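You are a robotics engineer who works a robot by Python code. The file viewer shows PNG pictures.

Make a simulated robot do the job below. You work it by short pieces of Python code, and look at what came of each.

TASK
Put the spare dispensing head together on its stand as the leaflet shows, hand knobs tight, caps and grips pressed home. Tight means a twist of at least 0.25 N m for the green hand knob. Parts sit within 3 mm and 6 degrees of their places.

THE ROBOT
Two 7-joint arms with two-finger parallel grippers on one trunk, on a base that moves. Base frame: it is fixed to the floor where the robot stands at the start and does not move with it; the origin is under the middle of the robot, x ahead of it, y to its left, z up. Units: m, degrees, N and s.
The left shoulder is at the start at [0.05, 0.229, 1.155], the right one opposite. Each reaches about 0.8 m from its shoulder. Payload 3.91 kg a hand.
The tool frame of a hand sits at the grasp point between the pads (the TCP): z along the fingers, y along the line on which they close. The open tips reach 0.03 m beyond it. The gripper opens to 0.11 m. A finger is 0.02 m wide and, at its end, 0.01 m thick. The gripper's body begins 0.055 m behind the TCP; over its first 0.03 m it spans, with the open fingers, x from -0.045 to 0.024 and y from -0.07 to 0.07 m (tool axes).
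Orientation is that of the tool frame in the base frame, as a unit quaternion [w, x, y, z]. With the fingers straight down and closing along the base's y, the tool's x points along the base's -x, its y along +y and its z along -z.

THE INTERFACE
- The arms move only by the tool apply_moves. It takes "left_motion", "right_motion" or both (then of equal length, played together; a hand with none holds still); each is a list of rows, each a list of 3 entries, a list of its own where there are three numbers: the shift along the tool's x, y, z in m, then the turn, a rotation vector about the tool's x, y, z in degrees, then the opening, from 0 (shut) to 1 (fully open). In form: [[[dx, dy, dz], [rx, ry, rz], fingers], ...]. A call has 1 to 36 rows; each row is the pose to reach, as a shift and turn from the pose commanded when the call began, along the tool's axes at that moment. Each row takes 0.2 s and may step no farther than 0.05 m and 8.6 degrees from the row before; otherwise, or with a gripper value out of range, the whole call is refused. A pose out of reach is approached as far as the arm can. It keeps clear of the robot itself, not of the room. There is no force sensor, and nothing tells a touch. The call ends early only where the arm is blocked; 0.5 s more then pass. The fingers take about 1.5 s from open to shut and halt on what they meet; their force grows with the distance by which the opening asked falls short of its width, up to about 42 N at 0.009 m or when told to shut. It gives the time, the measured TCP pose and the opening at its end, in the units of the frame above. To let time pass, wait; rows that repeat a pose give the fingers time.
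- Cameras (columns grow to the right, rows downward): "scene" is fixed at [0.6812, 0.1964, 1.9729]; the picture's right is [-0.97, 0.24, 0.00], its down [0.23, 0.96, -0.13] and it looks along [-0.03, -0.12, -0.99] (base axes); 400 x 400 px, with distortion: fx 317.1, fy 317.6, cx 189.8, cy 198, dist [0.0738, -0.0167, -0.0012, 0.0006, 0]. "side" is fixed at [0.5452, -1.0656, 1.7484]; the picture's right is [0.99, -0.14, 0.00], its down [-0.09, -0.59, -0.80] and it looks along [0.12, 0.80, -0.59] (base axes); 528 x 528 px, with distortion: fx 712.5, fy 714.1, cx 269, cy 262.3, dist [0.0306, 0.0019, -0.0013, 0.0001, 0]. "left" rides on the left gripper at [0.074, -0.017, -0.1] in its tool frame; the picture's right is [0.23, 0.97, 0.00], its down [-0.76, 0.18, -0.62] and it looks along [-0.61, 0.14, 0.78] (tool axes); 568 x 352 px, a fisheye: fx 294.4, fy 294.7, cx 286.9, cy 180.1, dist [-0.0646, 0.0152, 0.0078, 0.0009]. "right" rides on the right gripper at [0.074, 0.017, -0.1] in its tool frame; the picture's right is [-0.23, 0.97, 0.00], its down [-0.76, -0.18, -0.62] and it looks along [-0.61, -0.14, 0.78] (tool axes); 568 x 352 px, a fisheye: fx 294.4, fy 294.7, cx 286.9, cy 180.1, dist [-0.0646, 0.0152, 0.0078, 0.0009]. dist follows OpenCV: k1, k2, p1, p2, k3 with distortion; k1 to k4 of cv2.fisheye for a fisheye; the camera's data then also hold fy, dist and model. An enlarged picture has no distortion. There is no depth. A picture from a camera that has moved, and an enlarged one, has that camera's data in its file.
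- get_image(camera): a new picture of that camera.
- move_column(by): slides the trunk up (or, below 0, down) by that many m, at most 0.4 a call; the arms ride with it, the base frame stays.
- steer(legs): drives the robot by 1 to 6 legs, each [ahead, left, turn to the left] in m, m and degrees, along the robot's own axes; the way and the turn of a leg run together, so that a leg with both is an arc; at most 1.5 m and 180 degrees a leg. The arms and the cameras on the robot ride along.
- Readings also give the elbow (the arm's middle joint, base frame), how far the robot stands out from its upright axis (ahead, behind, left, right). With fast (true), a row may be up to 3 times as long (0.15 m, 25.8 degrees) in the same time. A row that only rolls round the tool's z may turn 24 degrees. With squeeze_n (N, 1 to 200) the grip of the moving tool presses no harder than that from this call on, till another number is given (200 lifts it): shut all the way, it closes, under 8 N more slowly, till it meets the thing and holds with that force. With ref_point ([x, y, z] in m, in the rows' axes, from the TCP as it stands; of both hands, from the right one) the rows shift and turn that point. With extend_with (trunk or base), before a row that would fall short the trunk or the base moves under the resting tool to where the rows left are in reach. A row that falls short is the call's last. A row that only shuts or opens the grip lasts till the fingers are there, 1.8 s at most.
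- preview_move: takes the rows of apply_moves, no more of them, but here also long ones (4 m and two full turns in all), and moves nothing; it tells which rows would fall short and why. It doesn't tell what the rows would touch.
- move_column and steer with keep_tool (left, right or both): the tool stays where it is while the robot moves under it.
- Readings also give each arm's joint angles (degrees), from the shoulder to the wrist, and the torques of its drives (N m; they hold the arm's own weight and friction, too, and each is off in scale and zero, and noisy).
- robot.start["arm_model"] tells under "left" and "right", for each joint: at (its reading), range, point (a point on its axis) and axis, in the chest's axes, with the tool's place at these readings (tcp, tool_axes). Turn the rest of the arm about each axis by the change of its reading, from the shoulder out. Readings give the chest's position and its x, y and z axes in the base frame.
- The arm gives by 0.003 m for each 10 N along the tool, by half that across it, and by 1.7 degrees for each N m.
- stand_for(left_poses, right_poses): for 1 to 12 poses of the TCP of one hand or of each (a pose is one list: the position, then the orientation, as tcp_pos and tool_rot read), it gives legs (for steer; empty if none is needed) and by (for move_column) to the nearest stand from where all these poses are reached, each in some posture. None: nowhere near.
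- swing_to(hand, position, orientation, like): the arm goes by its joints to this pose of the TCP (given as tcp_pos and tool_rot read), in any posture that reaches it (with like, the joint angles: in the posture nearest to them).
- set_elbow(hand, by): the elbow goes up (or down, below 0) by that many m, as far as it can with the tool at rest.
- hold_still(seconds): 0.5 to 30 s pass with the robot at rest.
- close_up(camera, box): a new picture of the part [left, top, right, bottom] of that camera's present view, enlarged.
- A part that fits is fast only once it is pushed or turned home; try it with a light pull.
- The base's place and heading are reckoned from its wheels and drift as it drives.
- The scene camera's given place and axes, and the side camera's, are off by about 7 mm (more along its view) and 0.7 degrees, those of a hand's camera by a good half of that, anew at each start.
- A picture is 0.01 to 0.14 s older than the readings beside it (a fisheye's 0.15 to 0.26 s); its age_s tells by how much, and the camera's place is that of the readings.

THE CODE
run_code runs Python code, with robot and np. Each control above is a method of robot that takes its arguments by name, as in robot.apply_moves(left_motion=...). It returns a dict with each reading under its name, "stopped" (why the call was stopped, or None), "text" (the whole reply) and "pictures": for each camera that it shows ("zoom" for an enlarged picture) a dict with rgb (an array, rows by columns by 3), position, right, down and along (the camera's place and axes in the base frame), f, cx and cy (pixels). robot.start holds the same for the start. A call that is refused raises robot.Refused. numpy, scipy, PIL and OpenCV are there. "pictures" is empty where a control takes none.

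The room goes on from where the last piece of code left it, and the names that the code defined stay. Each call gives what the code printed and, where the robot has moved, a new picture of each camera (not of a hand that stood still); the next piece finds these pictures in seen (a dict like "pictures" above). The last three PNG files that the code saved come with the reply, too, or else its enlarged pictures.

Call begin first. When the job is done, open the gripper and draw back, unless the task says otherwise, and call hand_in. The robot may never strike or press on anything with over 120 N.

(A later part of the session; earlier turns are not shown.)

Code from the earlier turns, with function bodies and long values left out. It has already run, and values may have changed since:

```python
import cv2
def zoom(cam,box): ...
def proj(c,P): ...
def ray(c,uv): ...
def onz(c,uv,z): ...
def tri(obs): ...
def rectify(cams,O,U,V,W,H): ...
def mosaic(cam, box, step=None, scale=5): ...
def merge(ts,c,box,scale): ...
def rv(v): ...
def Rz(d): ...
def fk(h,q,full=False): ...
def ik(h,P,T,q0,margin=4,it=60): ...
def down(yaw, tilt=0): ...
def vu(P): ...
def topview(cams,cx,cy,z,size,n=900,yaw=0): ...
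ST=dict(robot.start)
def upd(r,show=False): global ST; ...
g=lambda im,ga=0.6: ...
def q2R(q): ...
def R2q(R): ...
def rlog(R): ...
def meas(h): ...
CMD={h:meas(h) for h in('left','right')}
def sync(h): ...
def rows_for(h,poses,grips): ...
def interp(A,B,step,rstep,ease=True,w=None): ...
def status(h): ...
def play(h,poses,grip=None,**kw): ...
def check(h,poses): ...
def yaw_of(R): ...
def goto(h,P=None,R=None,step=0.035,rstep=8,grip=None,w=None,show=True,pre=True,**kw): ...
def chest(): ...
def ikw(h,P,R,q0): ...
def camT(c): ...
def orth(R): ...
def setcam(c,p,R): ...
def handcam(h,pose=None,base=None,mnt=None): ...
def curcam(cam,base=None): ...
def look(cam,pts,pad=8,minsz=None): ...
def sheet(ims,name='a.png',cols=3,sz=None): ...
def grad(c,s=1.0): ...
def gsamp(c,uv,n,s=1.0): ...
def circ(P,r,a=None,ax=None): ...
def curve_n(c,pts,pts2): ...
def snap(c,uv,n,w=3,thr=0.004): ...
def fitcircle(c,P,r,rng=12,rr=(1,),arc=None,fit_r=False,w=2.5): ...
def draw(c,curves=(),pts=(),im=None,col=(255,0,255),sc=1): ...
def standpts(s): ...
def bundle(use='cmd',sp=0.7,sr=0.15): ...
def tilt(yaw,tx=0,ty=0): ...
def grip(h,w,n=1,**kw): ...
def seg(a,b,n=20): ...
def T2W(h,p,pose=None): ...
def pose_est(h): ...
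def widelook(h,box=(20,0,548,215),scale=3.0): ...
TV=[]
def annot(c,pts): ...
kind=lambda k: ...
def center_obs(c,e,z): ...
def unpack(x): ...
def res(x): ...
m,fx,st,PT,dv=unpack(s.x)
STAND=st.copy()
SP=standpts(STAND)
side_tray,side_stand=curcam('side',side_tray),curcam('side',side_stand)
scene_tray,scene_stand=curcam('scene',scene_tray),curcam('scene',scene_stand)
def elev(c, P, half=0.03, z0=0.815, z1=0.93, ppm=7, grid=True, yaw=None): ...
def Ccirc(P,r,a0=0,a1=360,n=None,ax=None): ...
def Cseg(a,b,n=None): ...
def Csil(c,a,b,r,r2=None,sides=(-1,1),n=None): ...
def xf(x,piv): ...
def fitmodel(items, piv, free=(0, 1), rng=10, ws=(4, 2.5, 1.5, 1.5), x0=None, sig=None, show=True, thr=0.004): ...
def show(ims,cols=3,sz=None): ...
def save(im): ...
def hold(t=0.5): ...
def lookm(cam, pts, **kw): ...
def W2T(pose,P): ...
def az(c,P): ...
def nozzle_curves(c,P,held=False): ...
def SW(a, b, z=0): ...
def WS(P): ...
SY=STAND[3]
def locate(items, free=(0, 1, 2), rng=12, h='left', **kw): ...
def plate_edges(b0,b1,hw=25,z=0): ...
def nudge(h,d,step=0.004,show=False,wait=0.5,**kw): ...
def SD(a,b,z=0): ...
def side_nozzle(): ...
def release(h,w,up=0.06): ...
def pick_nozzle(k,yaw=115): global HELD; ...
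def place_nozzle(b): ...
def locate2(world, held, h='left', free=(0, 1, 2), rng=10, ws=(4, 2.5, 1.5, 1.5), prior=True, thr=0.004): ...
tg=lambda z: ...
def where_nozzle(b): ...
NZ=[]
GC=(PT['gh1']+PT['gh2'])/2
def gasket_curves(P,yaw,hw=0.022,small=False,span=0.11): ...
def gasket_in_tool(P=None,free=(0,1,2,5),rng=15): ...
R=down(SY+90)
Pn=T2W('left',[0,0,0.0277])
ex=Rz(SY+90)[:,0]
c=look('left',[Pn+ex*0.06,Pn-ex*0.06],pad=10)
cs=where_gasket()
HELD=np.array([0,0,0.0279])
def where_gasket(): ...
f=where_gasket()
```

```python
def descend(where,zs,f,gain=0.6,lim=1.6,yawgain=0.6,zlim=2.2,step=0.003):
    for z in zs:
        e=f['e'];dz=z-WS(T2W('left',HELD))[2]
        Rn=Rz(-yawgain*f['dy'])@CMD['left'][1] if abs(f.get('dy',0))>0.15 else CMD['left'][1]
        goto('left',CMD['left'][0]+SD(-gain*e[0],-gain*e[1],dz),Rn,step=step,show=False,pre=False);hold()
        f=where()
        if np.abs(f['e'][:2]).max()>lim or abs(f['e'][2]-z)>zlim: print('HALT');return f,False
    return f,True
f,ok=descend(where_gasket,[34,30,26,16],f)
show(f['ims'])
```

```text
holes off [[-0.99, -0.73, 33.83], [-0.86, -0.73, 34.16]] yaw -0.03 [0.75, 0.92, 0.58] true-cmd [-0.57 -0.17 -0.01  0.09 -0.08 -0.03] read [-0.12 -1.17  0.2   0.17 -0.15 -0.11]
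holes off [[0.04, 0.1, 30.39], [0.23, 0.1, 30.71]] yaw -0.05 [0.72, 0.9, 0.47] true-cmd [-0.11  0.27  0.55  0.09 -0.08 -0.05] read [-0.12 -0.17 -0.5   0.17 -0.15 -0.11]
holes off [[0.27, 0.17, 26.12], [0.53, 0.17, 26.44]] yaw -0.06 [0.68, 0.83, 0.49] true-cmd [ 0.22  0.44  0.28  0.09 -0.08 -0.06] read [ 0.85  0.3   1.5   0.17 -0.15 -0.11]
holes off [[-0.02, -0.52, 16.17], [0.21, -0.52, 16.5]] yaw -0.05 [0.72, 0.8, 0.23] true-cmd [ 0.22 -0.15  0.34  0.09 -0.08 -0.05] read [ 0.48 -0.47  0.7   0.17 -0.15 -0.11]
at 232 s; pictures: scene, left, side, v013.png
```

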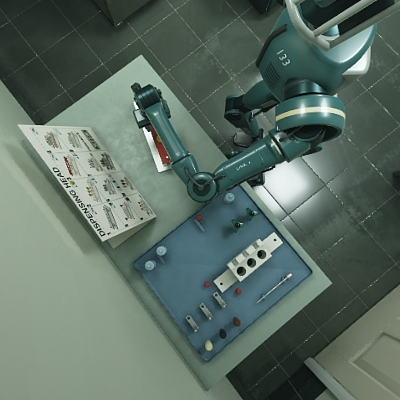

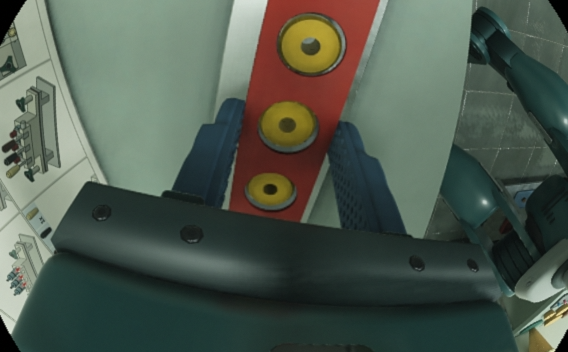

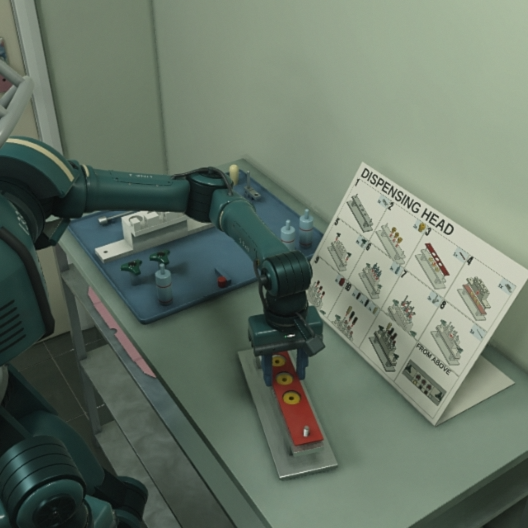

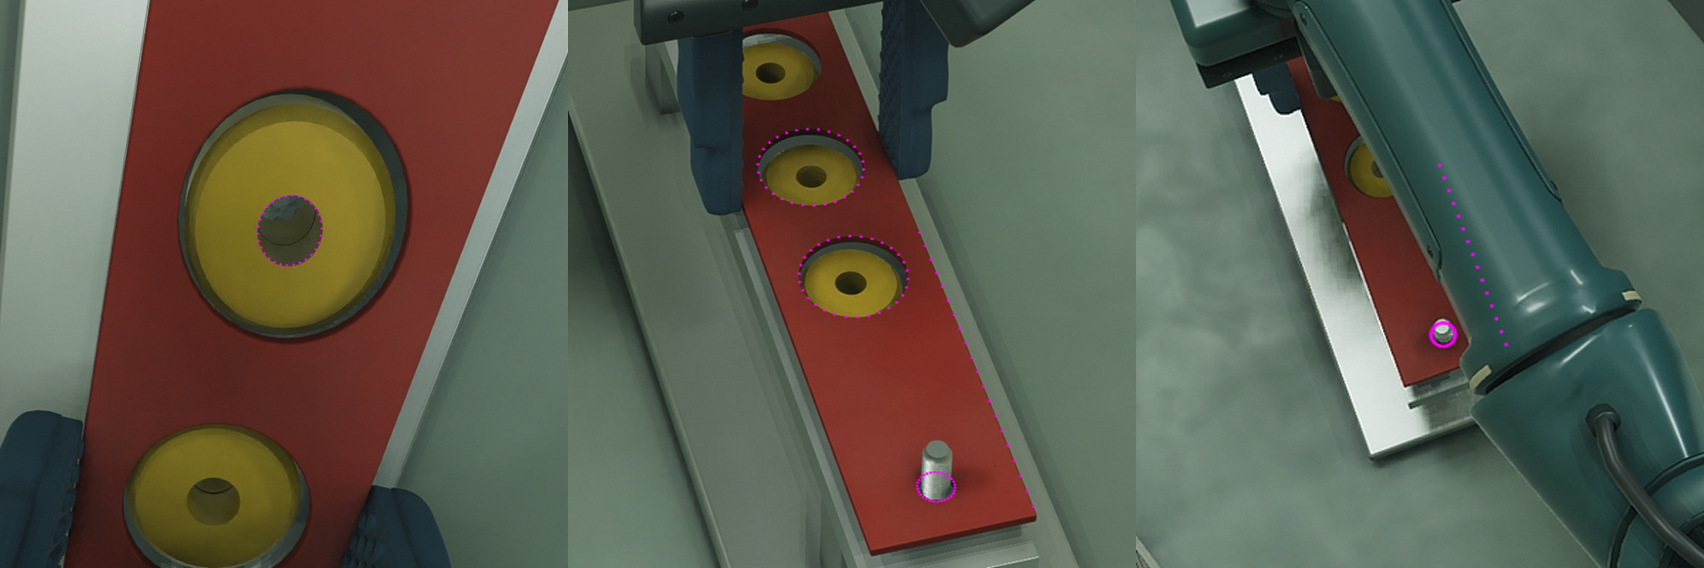

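```python
f['e'][1]-=0.3
f,ok=descend(where_gasket,[13,10,6,2.3],f);ims=f['ims'][:2]
print(ST['left_gripper_width'],status('left'))
if ok:
    release('left',0.056,0.1)
    goto('left',[0.64,0.08,1.01],down(150),show=False)
    ims+=[look('side',[SP[3],SP[4]],pad=15)]
show(ims)
```

```text
holes off [[-0.29, -0.47, 13.64], [-0.11, -0.47, 13.62]] yaw -0.04 [0.68, 0.84, 0.28] true-cmd [ 0.03 -0.57  0.63  0.   -0.08 -0.04] read [-0.61 -1.55  0.6   0.01 -0.16 -0.11]
holes off [[0.28, -0.11, 13.06], [-0.78, -0.11, 12.68]] yaw 0.25 [1.0, 0.67, 0.27] true-cmd [-0.19 -0.48  2.87 -0.07 -0.17  0.25] read [-0.1  -1.35  3.1  -0.14 -0.33 -0.11]
HALT
0.0453 left P[ 0.7061 -0.232   0.9154] dP(mm)[-0.1 -1.3  3.1] dR[-0.14 -0.33 -0.11] w=0.0453 q=[71.6, 32.0, -75.5, 94.0, -105.4, 95.1, -8.8]
at 234 s; pictures: scene, left, side, v014.png
```

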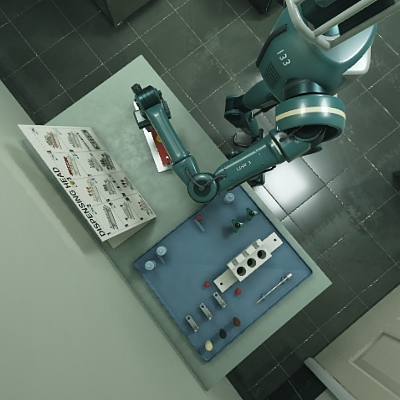

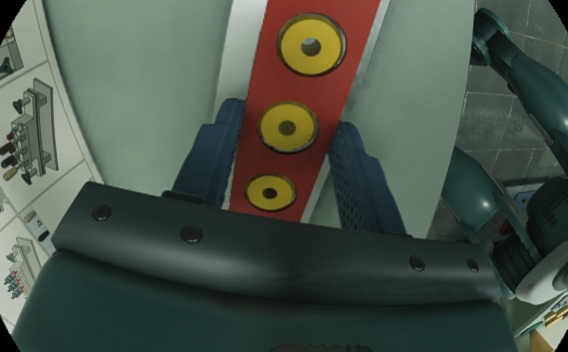

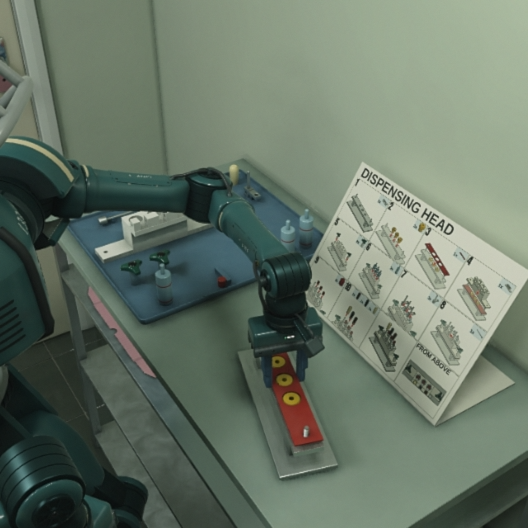

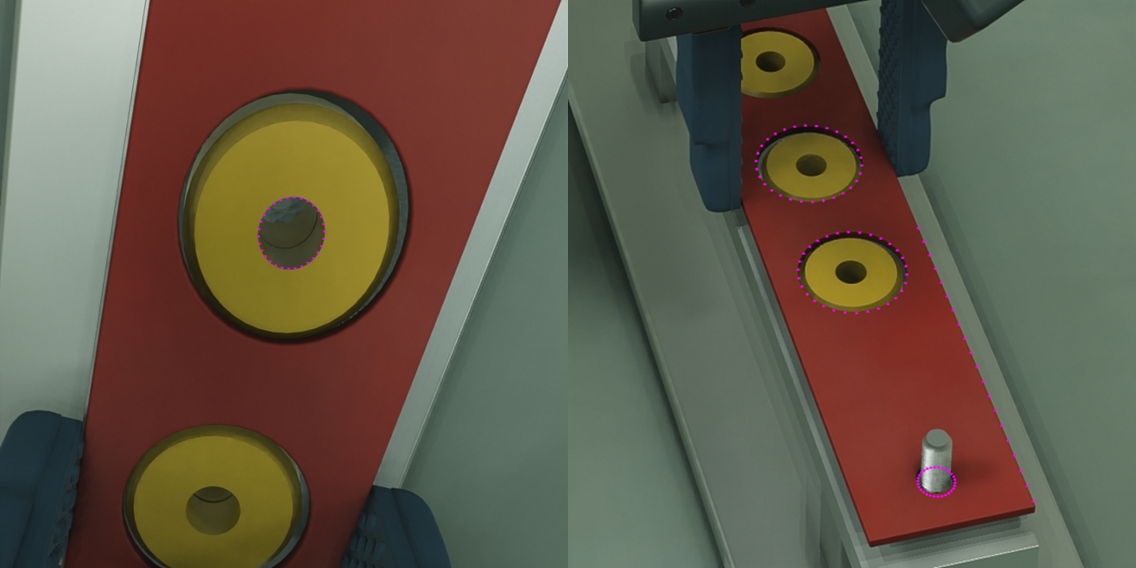

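```python
nudge('left',SD(0,0,3.5))
def nozzle_offsets():
    Pn=T2W('left',HELD);yaw=yaw_of(CMD['left'][1]);ex=Rz(yaw)[:,0]
    c=look('left',[Pn-ex*0.065,Pn+ex*0.06],pad=5)
    fg=fitmodel([(c,gasket_curves(Pn,yaw,0))],Pn,free=(0,1,2,4,5,3),rng=5,show=False);out=[];im=fg['ims'][0]
    zt=STAND[2]+0.012-(meas('left')[0]-CMD['left'][0])[2]
    for t in(-0.044,0,0.044):
        Q=fg['T'](Pn+ex*t);Q2=np.r_[Q[:2],zt];fn=fitmodel([(c,[Ccirc(Q2,0.0044),Ccirc(Q2,0.0132)])],Q2,rng=8,show=False)
        out.append((fn['P']-Q)@Rz(SY)*1e3);im=draw(c,[circ(fn['P'],0.0044)],im=im)
    print(np.round(fg['x'],2),np.round(out,2).tolist());return np.array(out),im
o,im=nozzle_offsets();f=where_gasket();show([im,f['ims'][1]])
```

```text
[ 0.06 -0.11  0.26 -0.81  0.4  -0.09] [[0.17, 0.72, -2.34], [0.47, 0.13, -1.76], [0.2, 0.53, -1.18]]
holes off [[-0.25, 0.54, 12.77], [-0.88, 0.54, 12.59]] yaw 0.15 [0.97, 0.72, 0.23] true-cmd [-0.51  0.12 -0.82 -0.04 -0.04  0.15] read [-0.6  -1.35  0.   -0.08 -0.09 -0.11]
at 235 s; pictures: scene, side, v015.png
```

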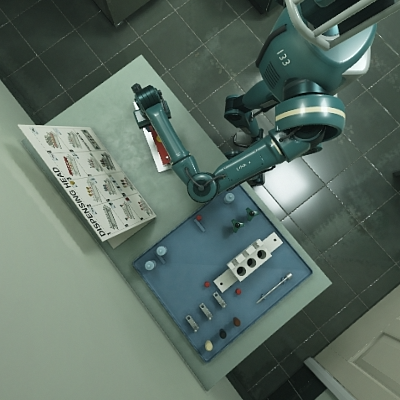

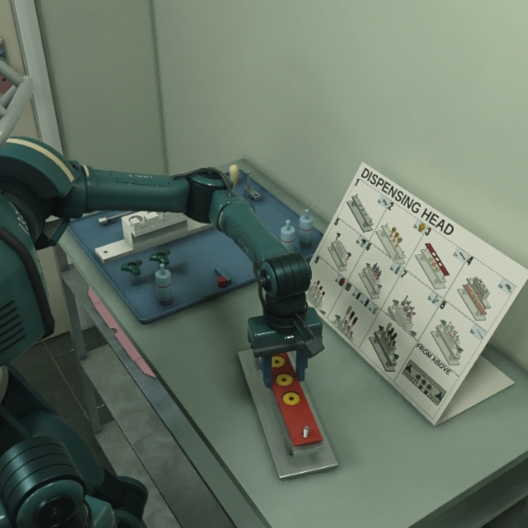

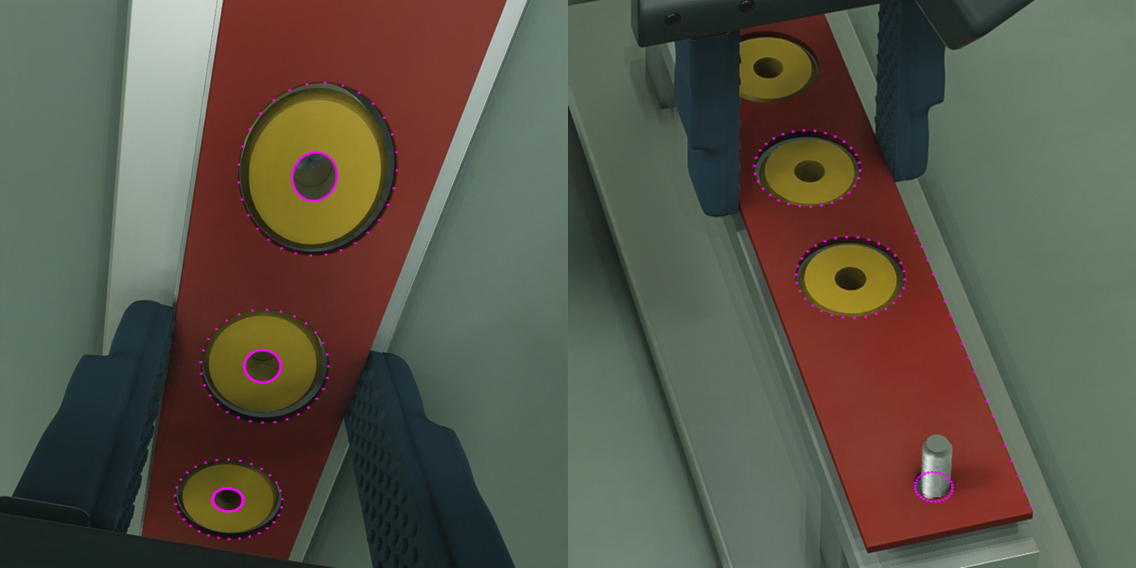

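```python
nudge('left',SD(0.5,0.9,0));o,im=nozzle_offsets()
nudge('left',SD(0,0,-3.5),step=0.002);o,im=nozzle_offsets();print(status('left'));show([im,look('side',[SP[3],SP[2]])])
```

```text
[-0.17  0.13 -1.91  1.14  0.46 -0.08] [[0.05, -0.55, 1.52], [0.35, -1.13, 0.61], [0.13, -0.4, -0.3]]
[-0.17  0.39 -2.89  1.    0.82 -0.16] [[-0.02, -0.83, 5.52], [0.2, -0.99, 4.69], [-0.05, -0.71, 3.86]]
left P[ 0.7056 -0.2308  0.9125] dP(mm)[-1.  -1.1  0.2] dR[ 0.09 -0.08 -0.11] w=0.0453 q=[71.4, 32.1, -75.7, 94.1, -105.6, 95.1, -8.8]
at 238 s; pictures: scene, left, side, v016.png
```

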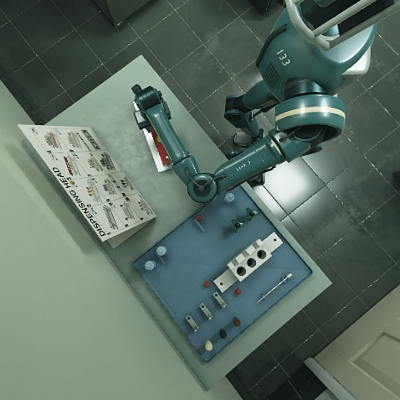

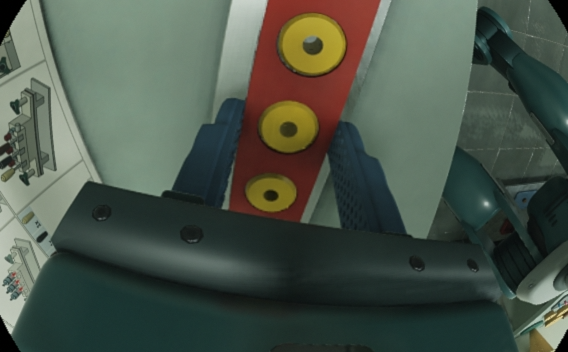

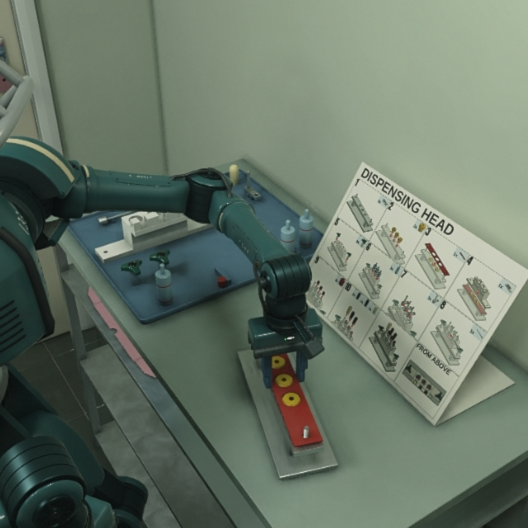

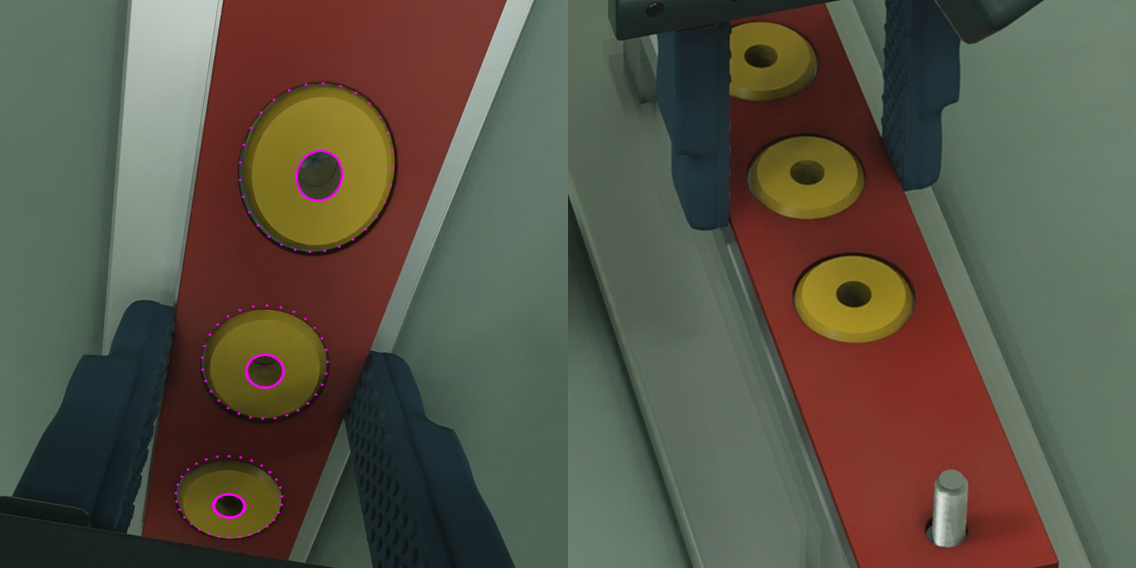

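```python
ok=True
for z in (6,2.3):
    nudge('left',SD(0,0,z-WS(T2W('left',HELD))[2]),step=0.002);print(status('left'))
    if (meas('left')[0]-CMD['left'][0])[2]>0.002: ok=False;break
ims=[look('side',[SP[3],SP[2]])]
if ok:
    release('left',0.056,0.1)
    goto('left',[0.64,0.08,1.01],down(150),show=False)
    ims+=[look('side',[SP[3],SP[0]],pad=15),look('side',[SP[4],SP[2]],pad=15)]
show(ims)
```

```text
left P[ 0.7061 -0.2304  0.9092] dP(mm)[-0.5 -0.7  0.9] dR[-0.08 -0.09 -0.11] w=0.0453 q=[71.1, 32.3, -75.9, 93.9, -105.8, 94.7, -9.1]
left P[ 0.7063 -0.231   0.9062] dP(mm)[-0.3 -1.3  1.6] dR[ 0.33 -0.14  0.05] w=0.0453 q=[71.0, 31.8, -76.2, 93.5, -106.1, 94.6, -9.0]
at 247 s; pictures: scene, left, side, v017.png
```

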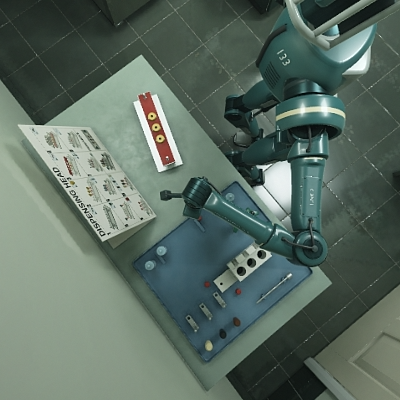

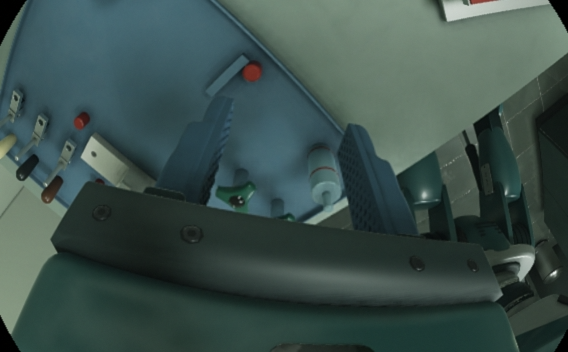

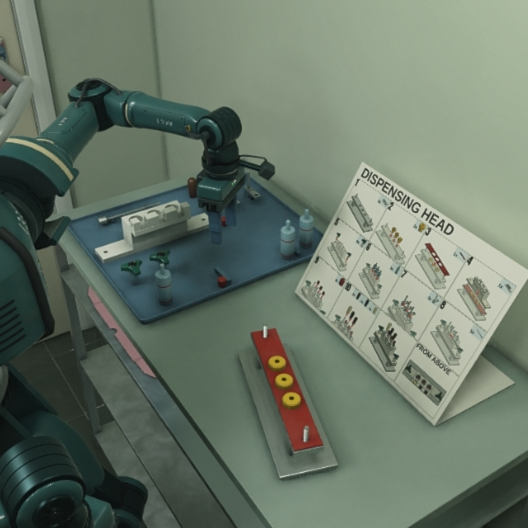

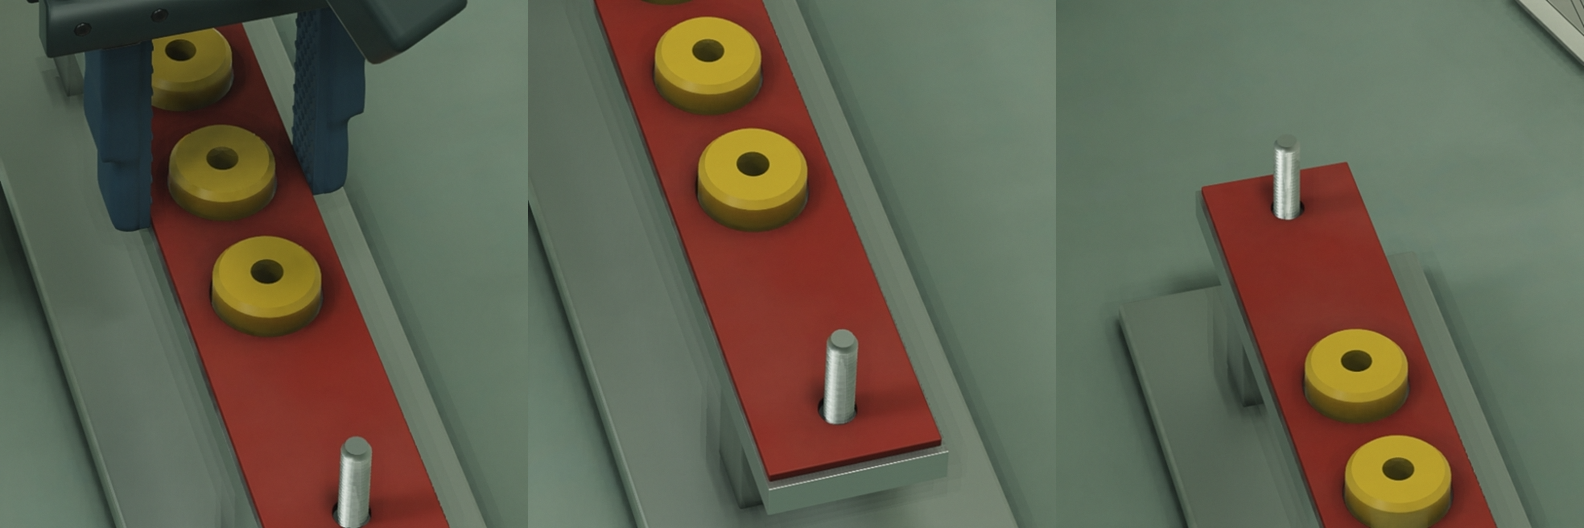

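```python
d=PT['bh2']-PT['bh1'];BY=np.degrees(np.arctan2(d[1],d[0]))+90;BC=(PT['bh1']+PT['bh2'])/2;BC[2]=0.8249;print(BY,BC)
def BW(a,b,z=0): return BC+Rz(BY)@np.array([a,b,z])*1e-3
def WB(P): return (np.array(P)-BC)@Rz(BY)*1e3
for n,a,b in [('lugA top front out',(455,441),(809,389)),('lugD top front out',(781,334),(620,502)),('block back corner',(370,406),(859,463)),('block back corner2',(698,303),(672,618)),('shelf front',(452,495),(783,365)),('flange',(264,657),(873,321))]:
    P,e=tri([(side_tray,a),(scene_tray,b)]);print(n,np.round(WB(P),1),e)
def planeview(c,O,U,V,su,sv,ppm=6):
    # O in world; U,V unit vectors (right, up); su,sv ranges in mm
    W=int((su[1]-su[0])*ppm);H=int((sv[1]-sv[0])*ppm)
    im=g(rectify([c],O+U*su[0]*1e-3+V*sv[1]*1e-3,U*(su[1]-su[0])*1e-3,-V*(sv[1]-sv[0])*1e-3,W,H),0.8)
    for u in range(int(np.ceil(su[0]/10)*10),int(su[1]),10):
        x=int((u-su[0])*ppm);cv2.putText(im,str(u),(x-8,12),0,0.35,(255,255,0))
        for v in range(int(np.ceil(sv[0]/10)*10),int(sv[1]),10):
            y=int((sv[1]-v)*ppm);cv2.drawMarker(im,(x,y),(255,0,255),cv2.MARKER_CROSS,5,1);cv2.putText(im,str(v),(0,y+4),0,0.35,(255,255,0))
    return im
ea,eb,ez=Rz(BY)[:,0],Rz(BY)[:,1],np.array([0,0,1.])
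ims=[planeview(TV[4],BW(0,0,90),-eb,ea,(-85,85),(-55,35)),planeview(scene_tray,BW(0,0,90),-eb,ea,(-85,85),(-55,-15)),planeview(side_tray,BW(-47,0,0),-eb,ez,(-85,85),(50,100))]
save(np.vstack(ims))
```

```text
114.54823436054372 [0.5026 0.3057 0.8249]
lugA top front out [-30.3  63.7  83.4] [0.0068, 0.0068]
lugD top front out [-49.5 -58.4  97.2] [0.007, 0.007]
block back corner [23.5 67.5 69.4] [0.0002, 0.0002]
block back corner2 [ 24.  -67.9  69. ] [0.0001, 0.0001]
shelf front [-45.1  67.8  69.1] [0.0018, 0.0018]
flange [-24.3 137.2  11.9] [0.0006, 0.0006]
at 247 s; pictures: v018.png
```

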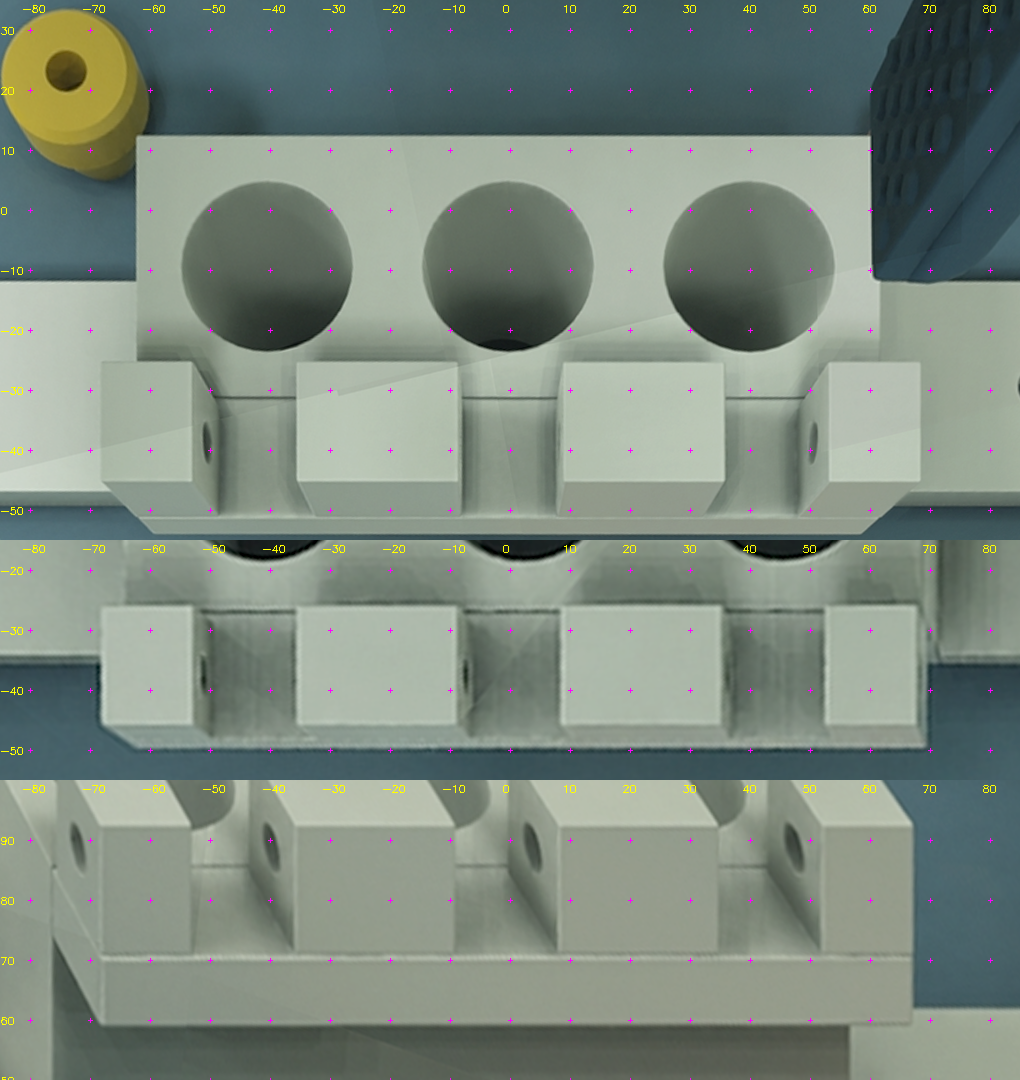

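```python
def body_curves(O,R,parts='bl',hs=(-1,0,1),ends=(-1,1)):
    W=lambda a,b,z:O+R@np.array([a,b,z])*1e-3;ax=(R[:,0],R[:,1]);cu=[]
    if 'b' in parts: cu+=[Ccirc(W(0,44*i,69.6),0.01535,ax=ax) for i in hs]
    if 'h' in parts: cu+=[Ccirc(W(0,122*i,11.7),0.00495,ax=ax) for i in ends]
    if 'f' in parts:
        for i in ends: cu+=[Cseg(W(-24,138*i,11.7),W(24,138*i,11.7),20)]+[Cseg(W(s*24,90*i,11.7),W(s*24,137*i,11.7),20) for s in(-1,1)]
    return cu
R=down(BY+90);Pg=BW(-11,0,80)
goto('left',[0.56,0.27,1.01],down(190),grip=0.088/0.11,show=False)
goto('left',Pg+[0,0,0.06],R);hold()
def body_in_tool(O,Rb,free=(0,1,2,5),rng=15,hs=(-1,0,1)):
    c=look('left',[O+Rb@np.array([0,b,0.07]) for b in(-0.06,0.06)],pad=10);f=fitmodel([(c,body_curves(O,Rb,'b',hs))],O+Rb@[0,0,0.07],free=free,rng=rng)
    f['O']=W2T(CMD['left'],f['T'](O));f['R']=CMD['left'][1].T@rv(np.radians(f['x'][3:]))@Rb;print('body origin in tool',f['O']*1e3);return f
f=body_in_tool(BC,Rz(BY));ims=f['ims'];assert f['inl']>0.6 and np.abs(f['x']).max()<3
goto('left',Pg+np.r_[f['x'][:2]*0.5e-3,0],R,step=0.01);hold()
f=body_in_tool(BC,Rz(BY));show(ims+f['ims']+[look('side',[BW(0,-70,50),BW(0,70,50)],pad=20)])
```

```text
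left P[0.5066 0.2948 0.9632] dP(mm)[-0.6 -0.9 -1.7] dR[-0.34 -0.07 -0.06] w=0.0881 q=[77.0, 130.3, -87.4, 113.4, -84.9, 79.9, 22.8]
fit [1.25 1.62 1.06 0.   0.   0.12] P [0.5039 0.3073 0.896 ] inl 0.67 mad 0.55
body origin in tool [  1.8145 -11.957  138.9408]
left P[0.5075 0.2956 0.9056] dP(mm)[-0.3 -0.9  0.7] dR[-0.22 -0.05 -0.17] w=0.0881 q=[78.3, 127.3, -98.1, 111.8, -89.6, 71.1, 23.8]
fit [0.4  1.56 0.37 0.   0.   0.09] P [0.503  0.3073 0.8953] inl 0.58 mad 0.33
body origin in tool [  0.1053 -11.778   79.6315]
at 253 s; pictures: scene, left, side, v019.png
```

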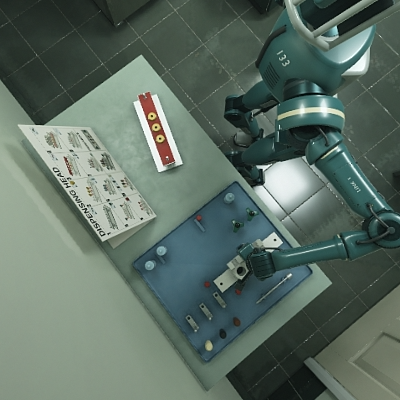

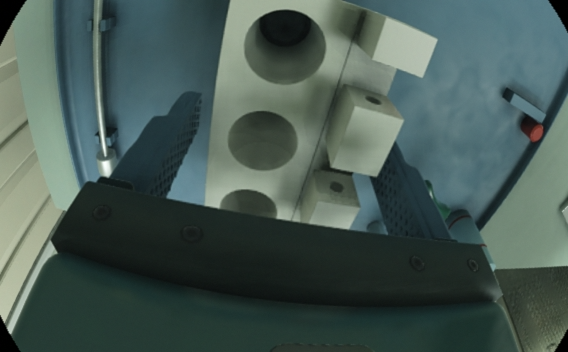

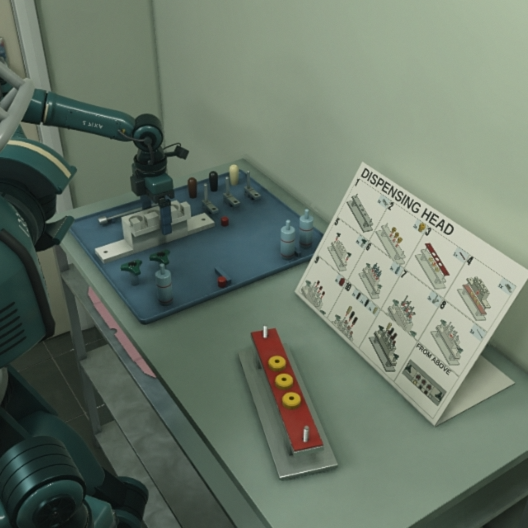

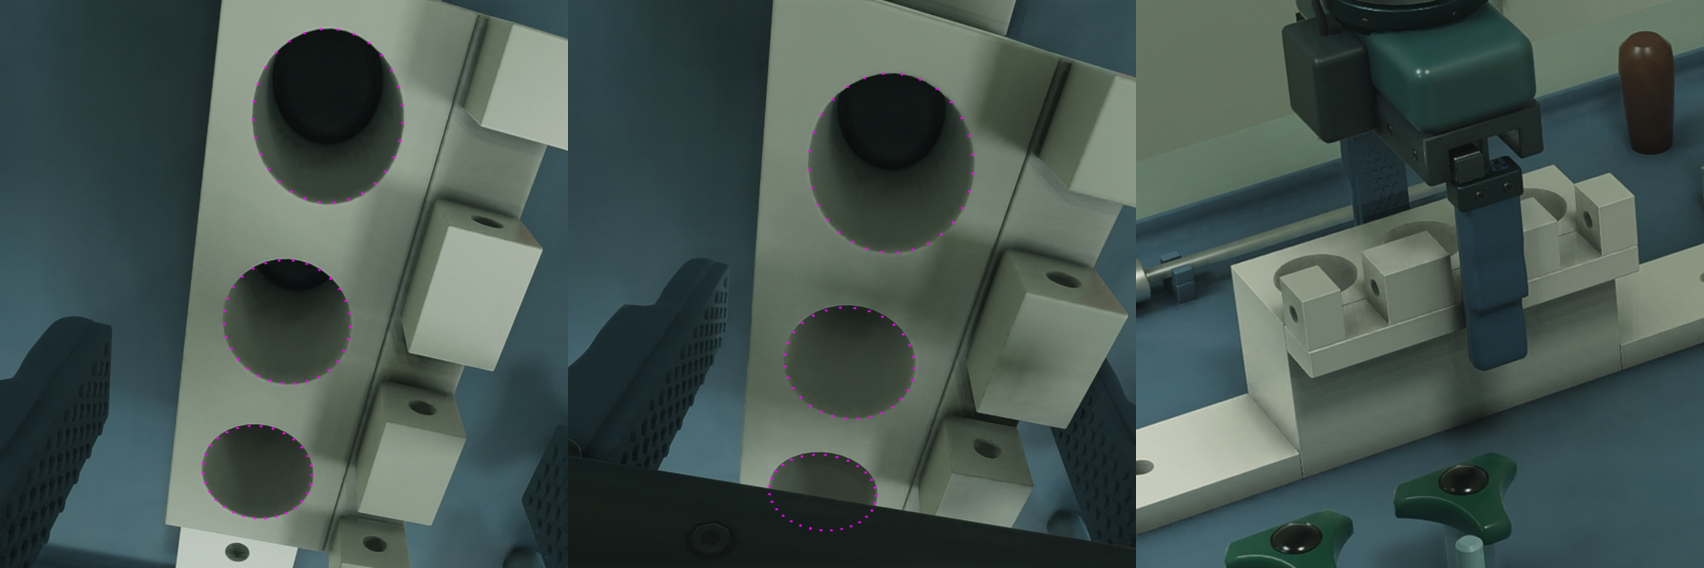

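```python
nudge('left',Rz(BY)@[0.0007,0,0])
print(grip('left',0.0,squeeze_n=40));hold();f=body_in_tool(BC,Rz(BY));tq0=np.array(ST['left_joint torques'])
nudge('left',[0,0,0.012],step=0.003);print(status('left'),np.array(ST['left_joint torques'])-tq0)
O=T2W('left',f['O']);f=body_in_tool(O,Rz(BY),free=range(6),hs=(-1,0));ims=f['ims']
cs=look('side',[BW(0,-135,20),BW(0,135,20)],pad=10)
f2=fitmodel([(cs,body_curves(O,Rz(BY),'hf'))],O,free=(2,3,4),rng=6);show(ims+f2['ims'])
```

```text
0.0698
fit [0.41 1.59 0.22 0.   0.   0.11] P [0.503  0.3073 0.8951] inl 0.55 mad 0.31
body origin in tool [  0.1199 -11.095   79.7806]
left P[0.5077 0.298  0.917 ] dP(mm)[0.2 0.8 0.1] dR[-0.34 -0.07 -0.17] w=0.0698 q=[77.8, 128.1, -95.7, 111.9, -88.4, 72.9, 23.0] [ 0.58  0.6   1.97 -0.11 -0.08  0.02  0.03]
fit [ 0.15 -0.11  0.16  1.43  0.05  0.26] P [0.5032 0.3072 0.9073] inl 0.82 mad 0.19
body origin in tool [  0.8724 -12.5567  79.5963]
fit [ 0.    0.   -0.2  -0.11  0.05  0.  ] P [0.503  0.3073 0.8369] inl 0.71 mad 0.42
at 258 s; pictures: scene, left, side, v020.png
```

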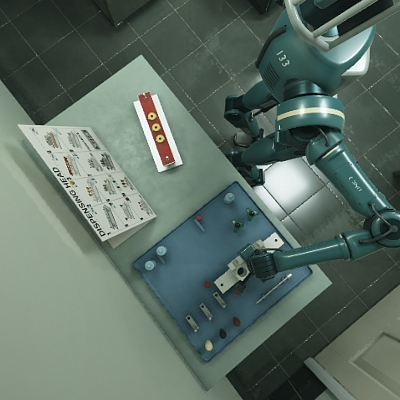

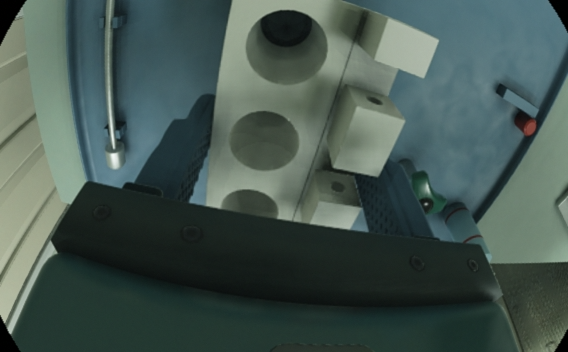

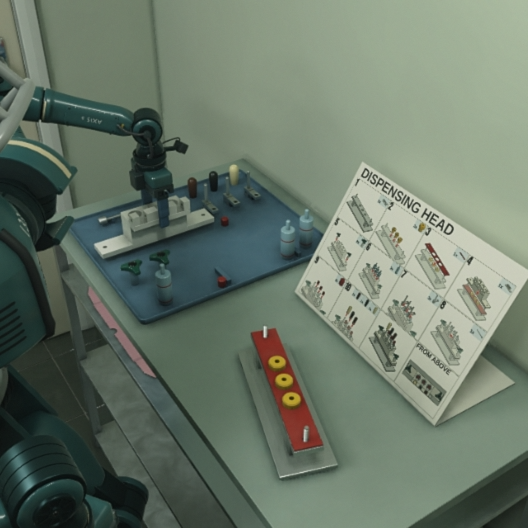

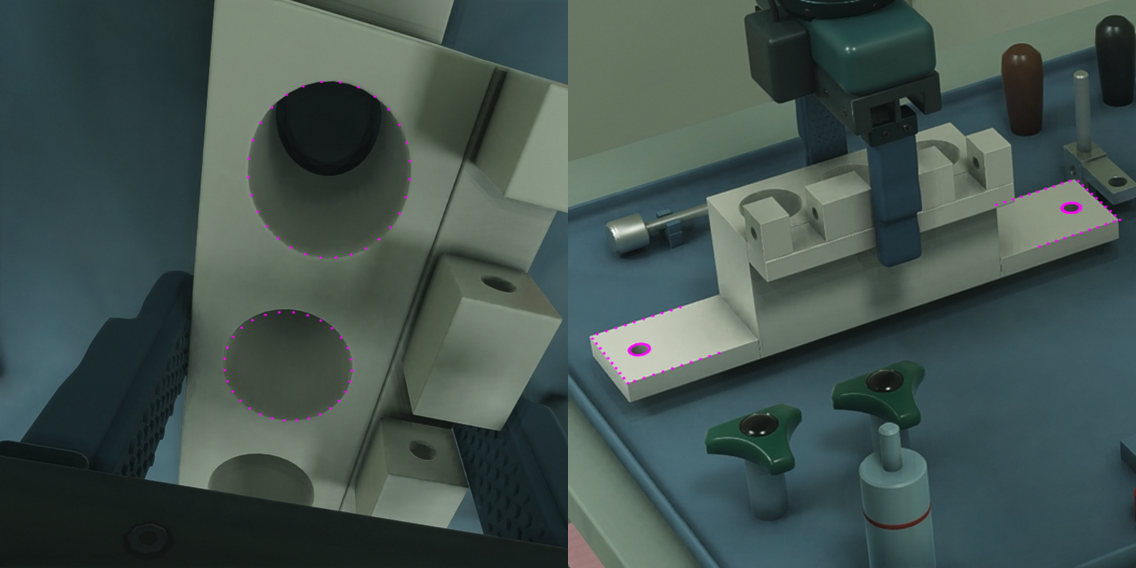

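```python
cs=look('side',[SW(0,0,10)]);NZ=[]
for b in(-44,0,44):
    Pn=SW(0,b,12);fn=fitmodel([(cs,nozzle_curves(cs,Pn)[:2]+nozzle_curves(cs,Pn)[3:])],Pn,rng=8,show=False);NZ.append(fn['P']);print(WS(fn['P']),fn['inl'])
for k in (3,4):
    cs=look('side',[SP[k]]);fn=fitmodel([(cs,[Ccirc(SP[k],0.00295)]+Csil(cs,SP[k]-[0,0,0.003],SP[k]-[0,0,0.024],0.004))],SP[k],rng=6,show=False);print('stud',WS(fn['P']),fn['inl'])
HELD=np.array([0.0001,-0.0111,0.0797])
goto('left',CMD['left'][0]*[1,1,0]+[0,0,1.035],step=0.015)
goto('left',[0.62,0.20,1.035],down(190),step=0.02,rstep=5)
goto('left',[0.66,0.04,1.035],down(150),step=0.02,rstep=5)
R=down(SY+90);goto('left',SW(0,0,80)-R@HELD,R,step=0.02,rstep=5);hold()
f=body_in_tool(T2W('left',HELD),Rz(SY),hs=(-1,0));HELD=f['O'];HR=f['R'];print(np.degrees(rlog(HR@(R.T@Rz(SY)).T)))
goto('left',SW(0,0,36)-R@HELD,step=0.01);hold()
O=T2W('left',HELD);Rb=CMD['left'][1]@HR
cs=look('side',[SW(0,-140,30),SW(0,0,100)],pad=10);c2=look('scene',[SW(0,100,45)])
show([f['ims'][0],draw(cs,[k[0] for k in body_curves(O,Rb,'bhf')]),draw(c2,[k[0] for k in body_curves(O,Rb,'bhf')])])
```

```text
[  0.1753 -42.8791  12.    ] 0.9821428571428571
[ 0.122   0.8954 12.    ] 0.9464285714285714
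[ 0.3129 45.0737 12.    ] 0.9375
stud [   0.2607 -121.4926   30.    ] 0.9215686274509803
stud [ -0.4635 120.4102  30.    ] 0.6176470588235294
left P[0.5075 0.2975 1.0346] dP(mm)[-0.   0.3 -0.4] dR[-0.34 -0.07 -0.17] w=0.0698 q=[76.8, 130.8, -74.3, 111.7, -79.6, 91.9, 22.2]
left P[0.6196 0.2013 1.0344] dP(mm)[-0.4  1.3 -0.6] dR[ 0.01 -0.11 -0.02] w=0.0698 q=[71.2, 107.0, -63.7, 110.7, -82.0, 95.7, 30.8]
left P[0.6586 0.0424 1.0357] dP(mm)[-1.4  2.4  0.7] dR[-0.05  0.25 -0.02] w=0.0698 q=[71.2, 81.0, -56.9, 116.8, -85.8, 104.4, 21.0]
left P[ 0.6945 -0.2314  1.033 ] dP(mm)[-0.8  0.8 -1.1] dR[0.24 0.09 0.05] w=0.0698 q=[88.8, 32.5, -77.0, 96.2, -89.6, 102.6, -4.3]
fit [ 0.08 -0.12 -0.52  0.    0.   -0.15] P [ 0.7064 -0.2311  1.0239] inl 0.69 mad 0.40
body origin in tool [  0.2263 -11.1628  80.2243]
[-0.     -0.      0.1456]
left P[ 0.6951 -0.2307  0.99  ] dP(mm)[-0.1  1.4 -0.6] dR[0.15 0.17 0.05] w=0.0698 q=[84.6, 33.1, -79.3, 97.2, -93.5, 98.5, -4.5]
at 272 s; pictures: scene, left, side, v021.png
```

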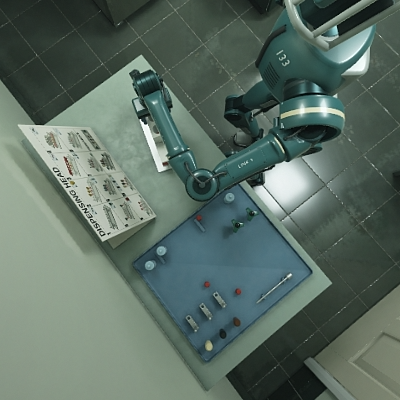

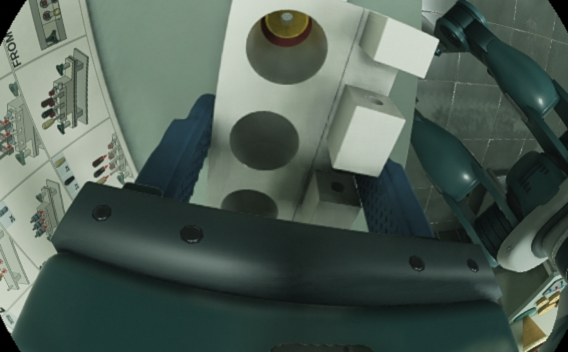

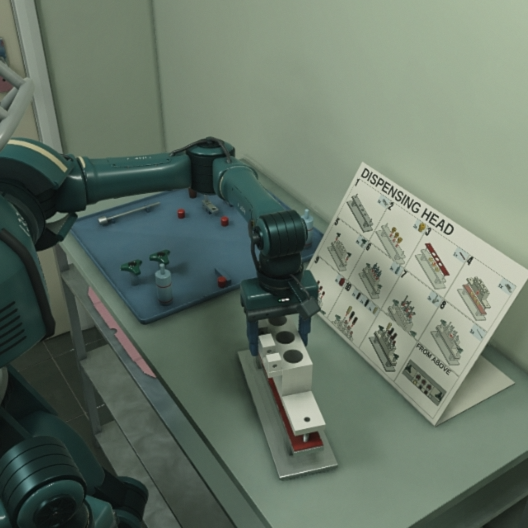

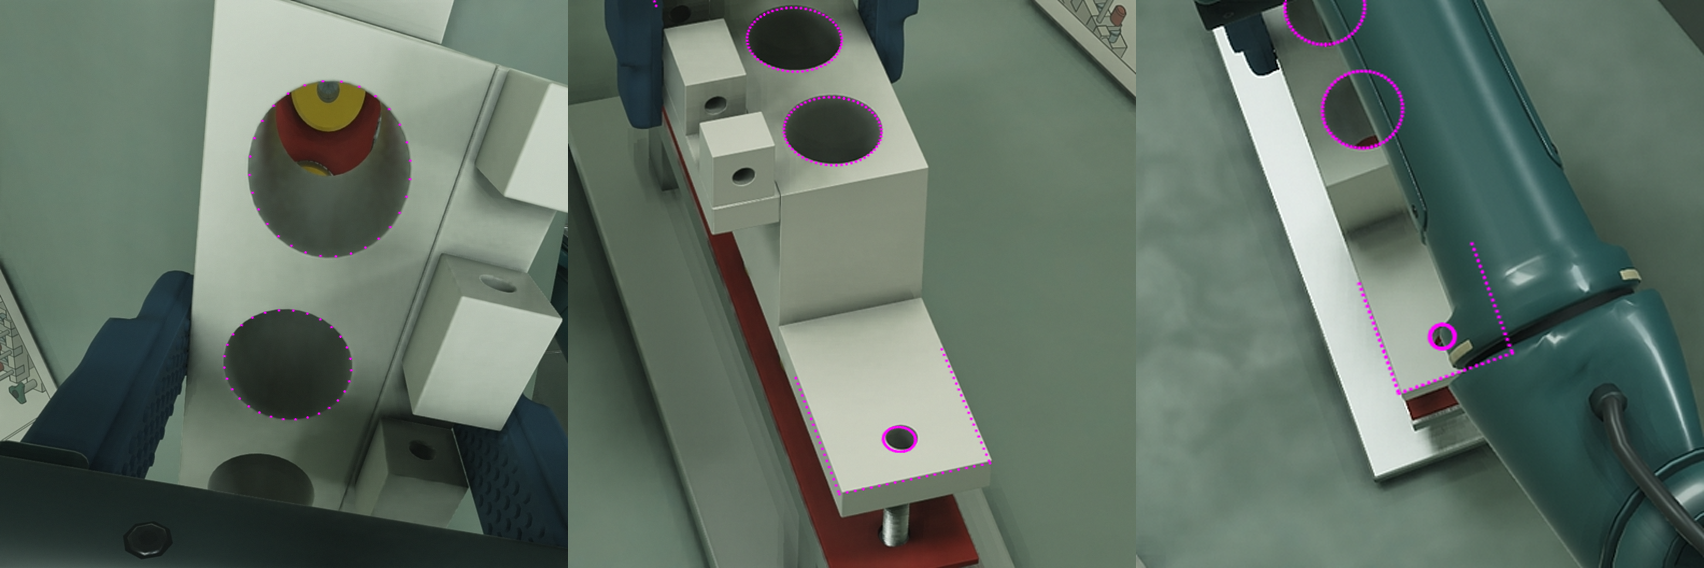

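```python
TG=np.array([0.15,0.8,0])
def where_body():
    O=T2W('left',HELD);Rb=CMD['left'][1]@HR;W=lambda a,b,z:O+Rb@np.array([a,b,z])*1e-3
    c1=look('side',[W(0,-140,0),W(0,10,70)],pad=8);c2=look('scene',[W(0,100,12)])
    h1=body_curves(O,Rb,'bhf',(-1,0),(-1,));h2=[Cseg(W(24,138,11.7),W(-5,138,11.7),20),Cseg(W(24,137,11.7),W(24,90,11.7),30)]
    f=locate2([],[(c1,h1),(c2,h2)],free=(0,1,2,5),rng=0,ws=(5,3,1.5,1.5))
    E=np.array([WS(T2W('left',HELD+HR@[0,s*0.122,0],f['pose']))-[0,s*122,0]-TG for s in(-1,1)]);f['E']=E;f['e']=E.mean(0);f['dy']=np.degrees((E[0,0]-E[1,0])/244)
    print('holes off',np.round(E,2).tolist(),'yaw',round(f['dy'],2),f['inl'],'true-cmd',np.round(f['x'],2),'read',np.round(f['read'],2));return f
f=where_body();f,ok=descend(where_body,[32,28,24,14],f,lim=1.8)
show(f['ims']+[look('left',[SW(0,-44,12),SW(0,-44,82)])])
```

```text
holes off [[0.3, -0.26, 36.12], [-0.38, -0.26, 36.49]] yaw 0.16 [0.89, 0.96] true-cmd [0.17 0.38 0.32 0.08 0.09 0.3 ] read [-0.11  1.46 -0.32  0.15  0.17  0.05]
holes off [[-0.67, -0.24, 32.37], [-1.65, -0.24, 32.74]] yaw 0.23 [0.96, 0.38] true-cmd [-0.94  0.1   0.57  0.08  0.09  0.47] read [-0.62 -0.1  -0.02  0.15  0.17  0.15]
holes off [[-1.23, -0.51, 27.79], [0.27, -0.52, 28.16]] yaw -0.35 [0.94, 0.96] true-cmd [-0.93 -0.2  -0.01  0.08  0.09  0.03] read [-1.19 -0.42  0.18  0.15  0.17 -0.2 ]
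holes off [[-0.6, -0.61, 23.25], [0.85, -0.61, 23.61]] yaw -0.34 [0.95, 0.98] true-cmd [-0.57 -0.57 -0.55  0.08  0.09 -0.17] read [-0.15 -0.86 -0.32  0.15  0.17 -0.41]
holes off [[-0.05, -0.03, 13.7], [-0.23, -0.03, 13.86]] yaw 0.04 [0.82, 0.96] true-cmd [-0.95 -0.4  -0.23  0.04 -0.04  0.01] read [-1.23 -1.32 -0.22  0.09 -0.08 -0.13]
at 278 s; pictures: scene, left, side, v022.png
```

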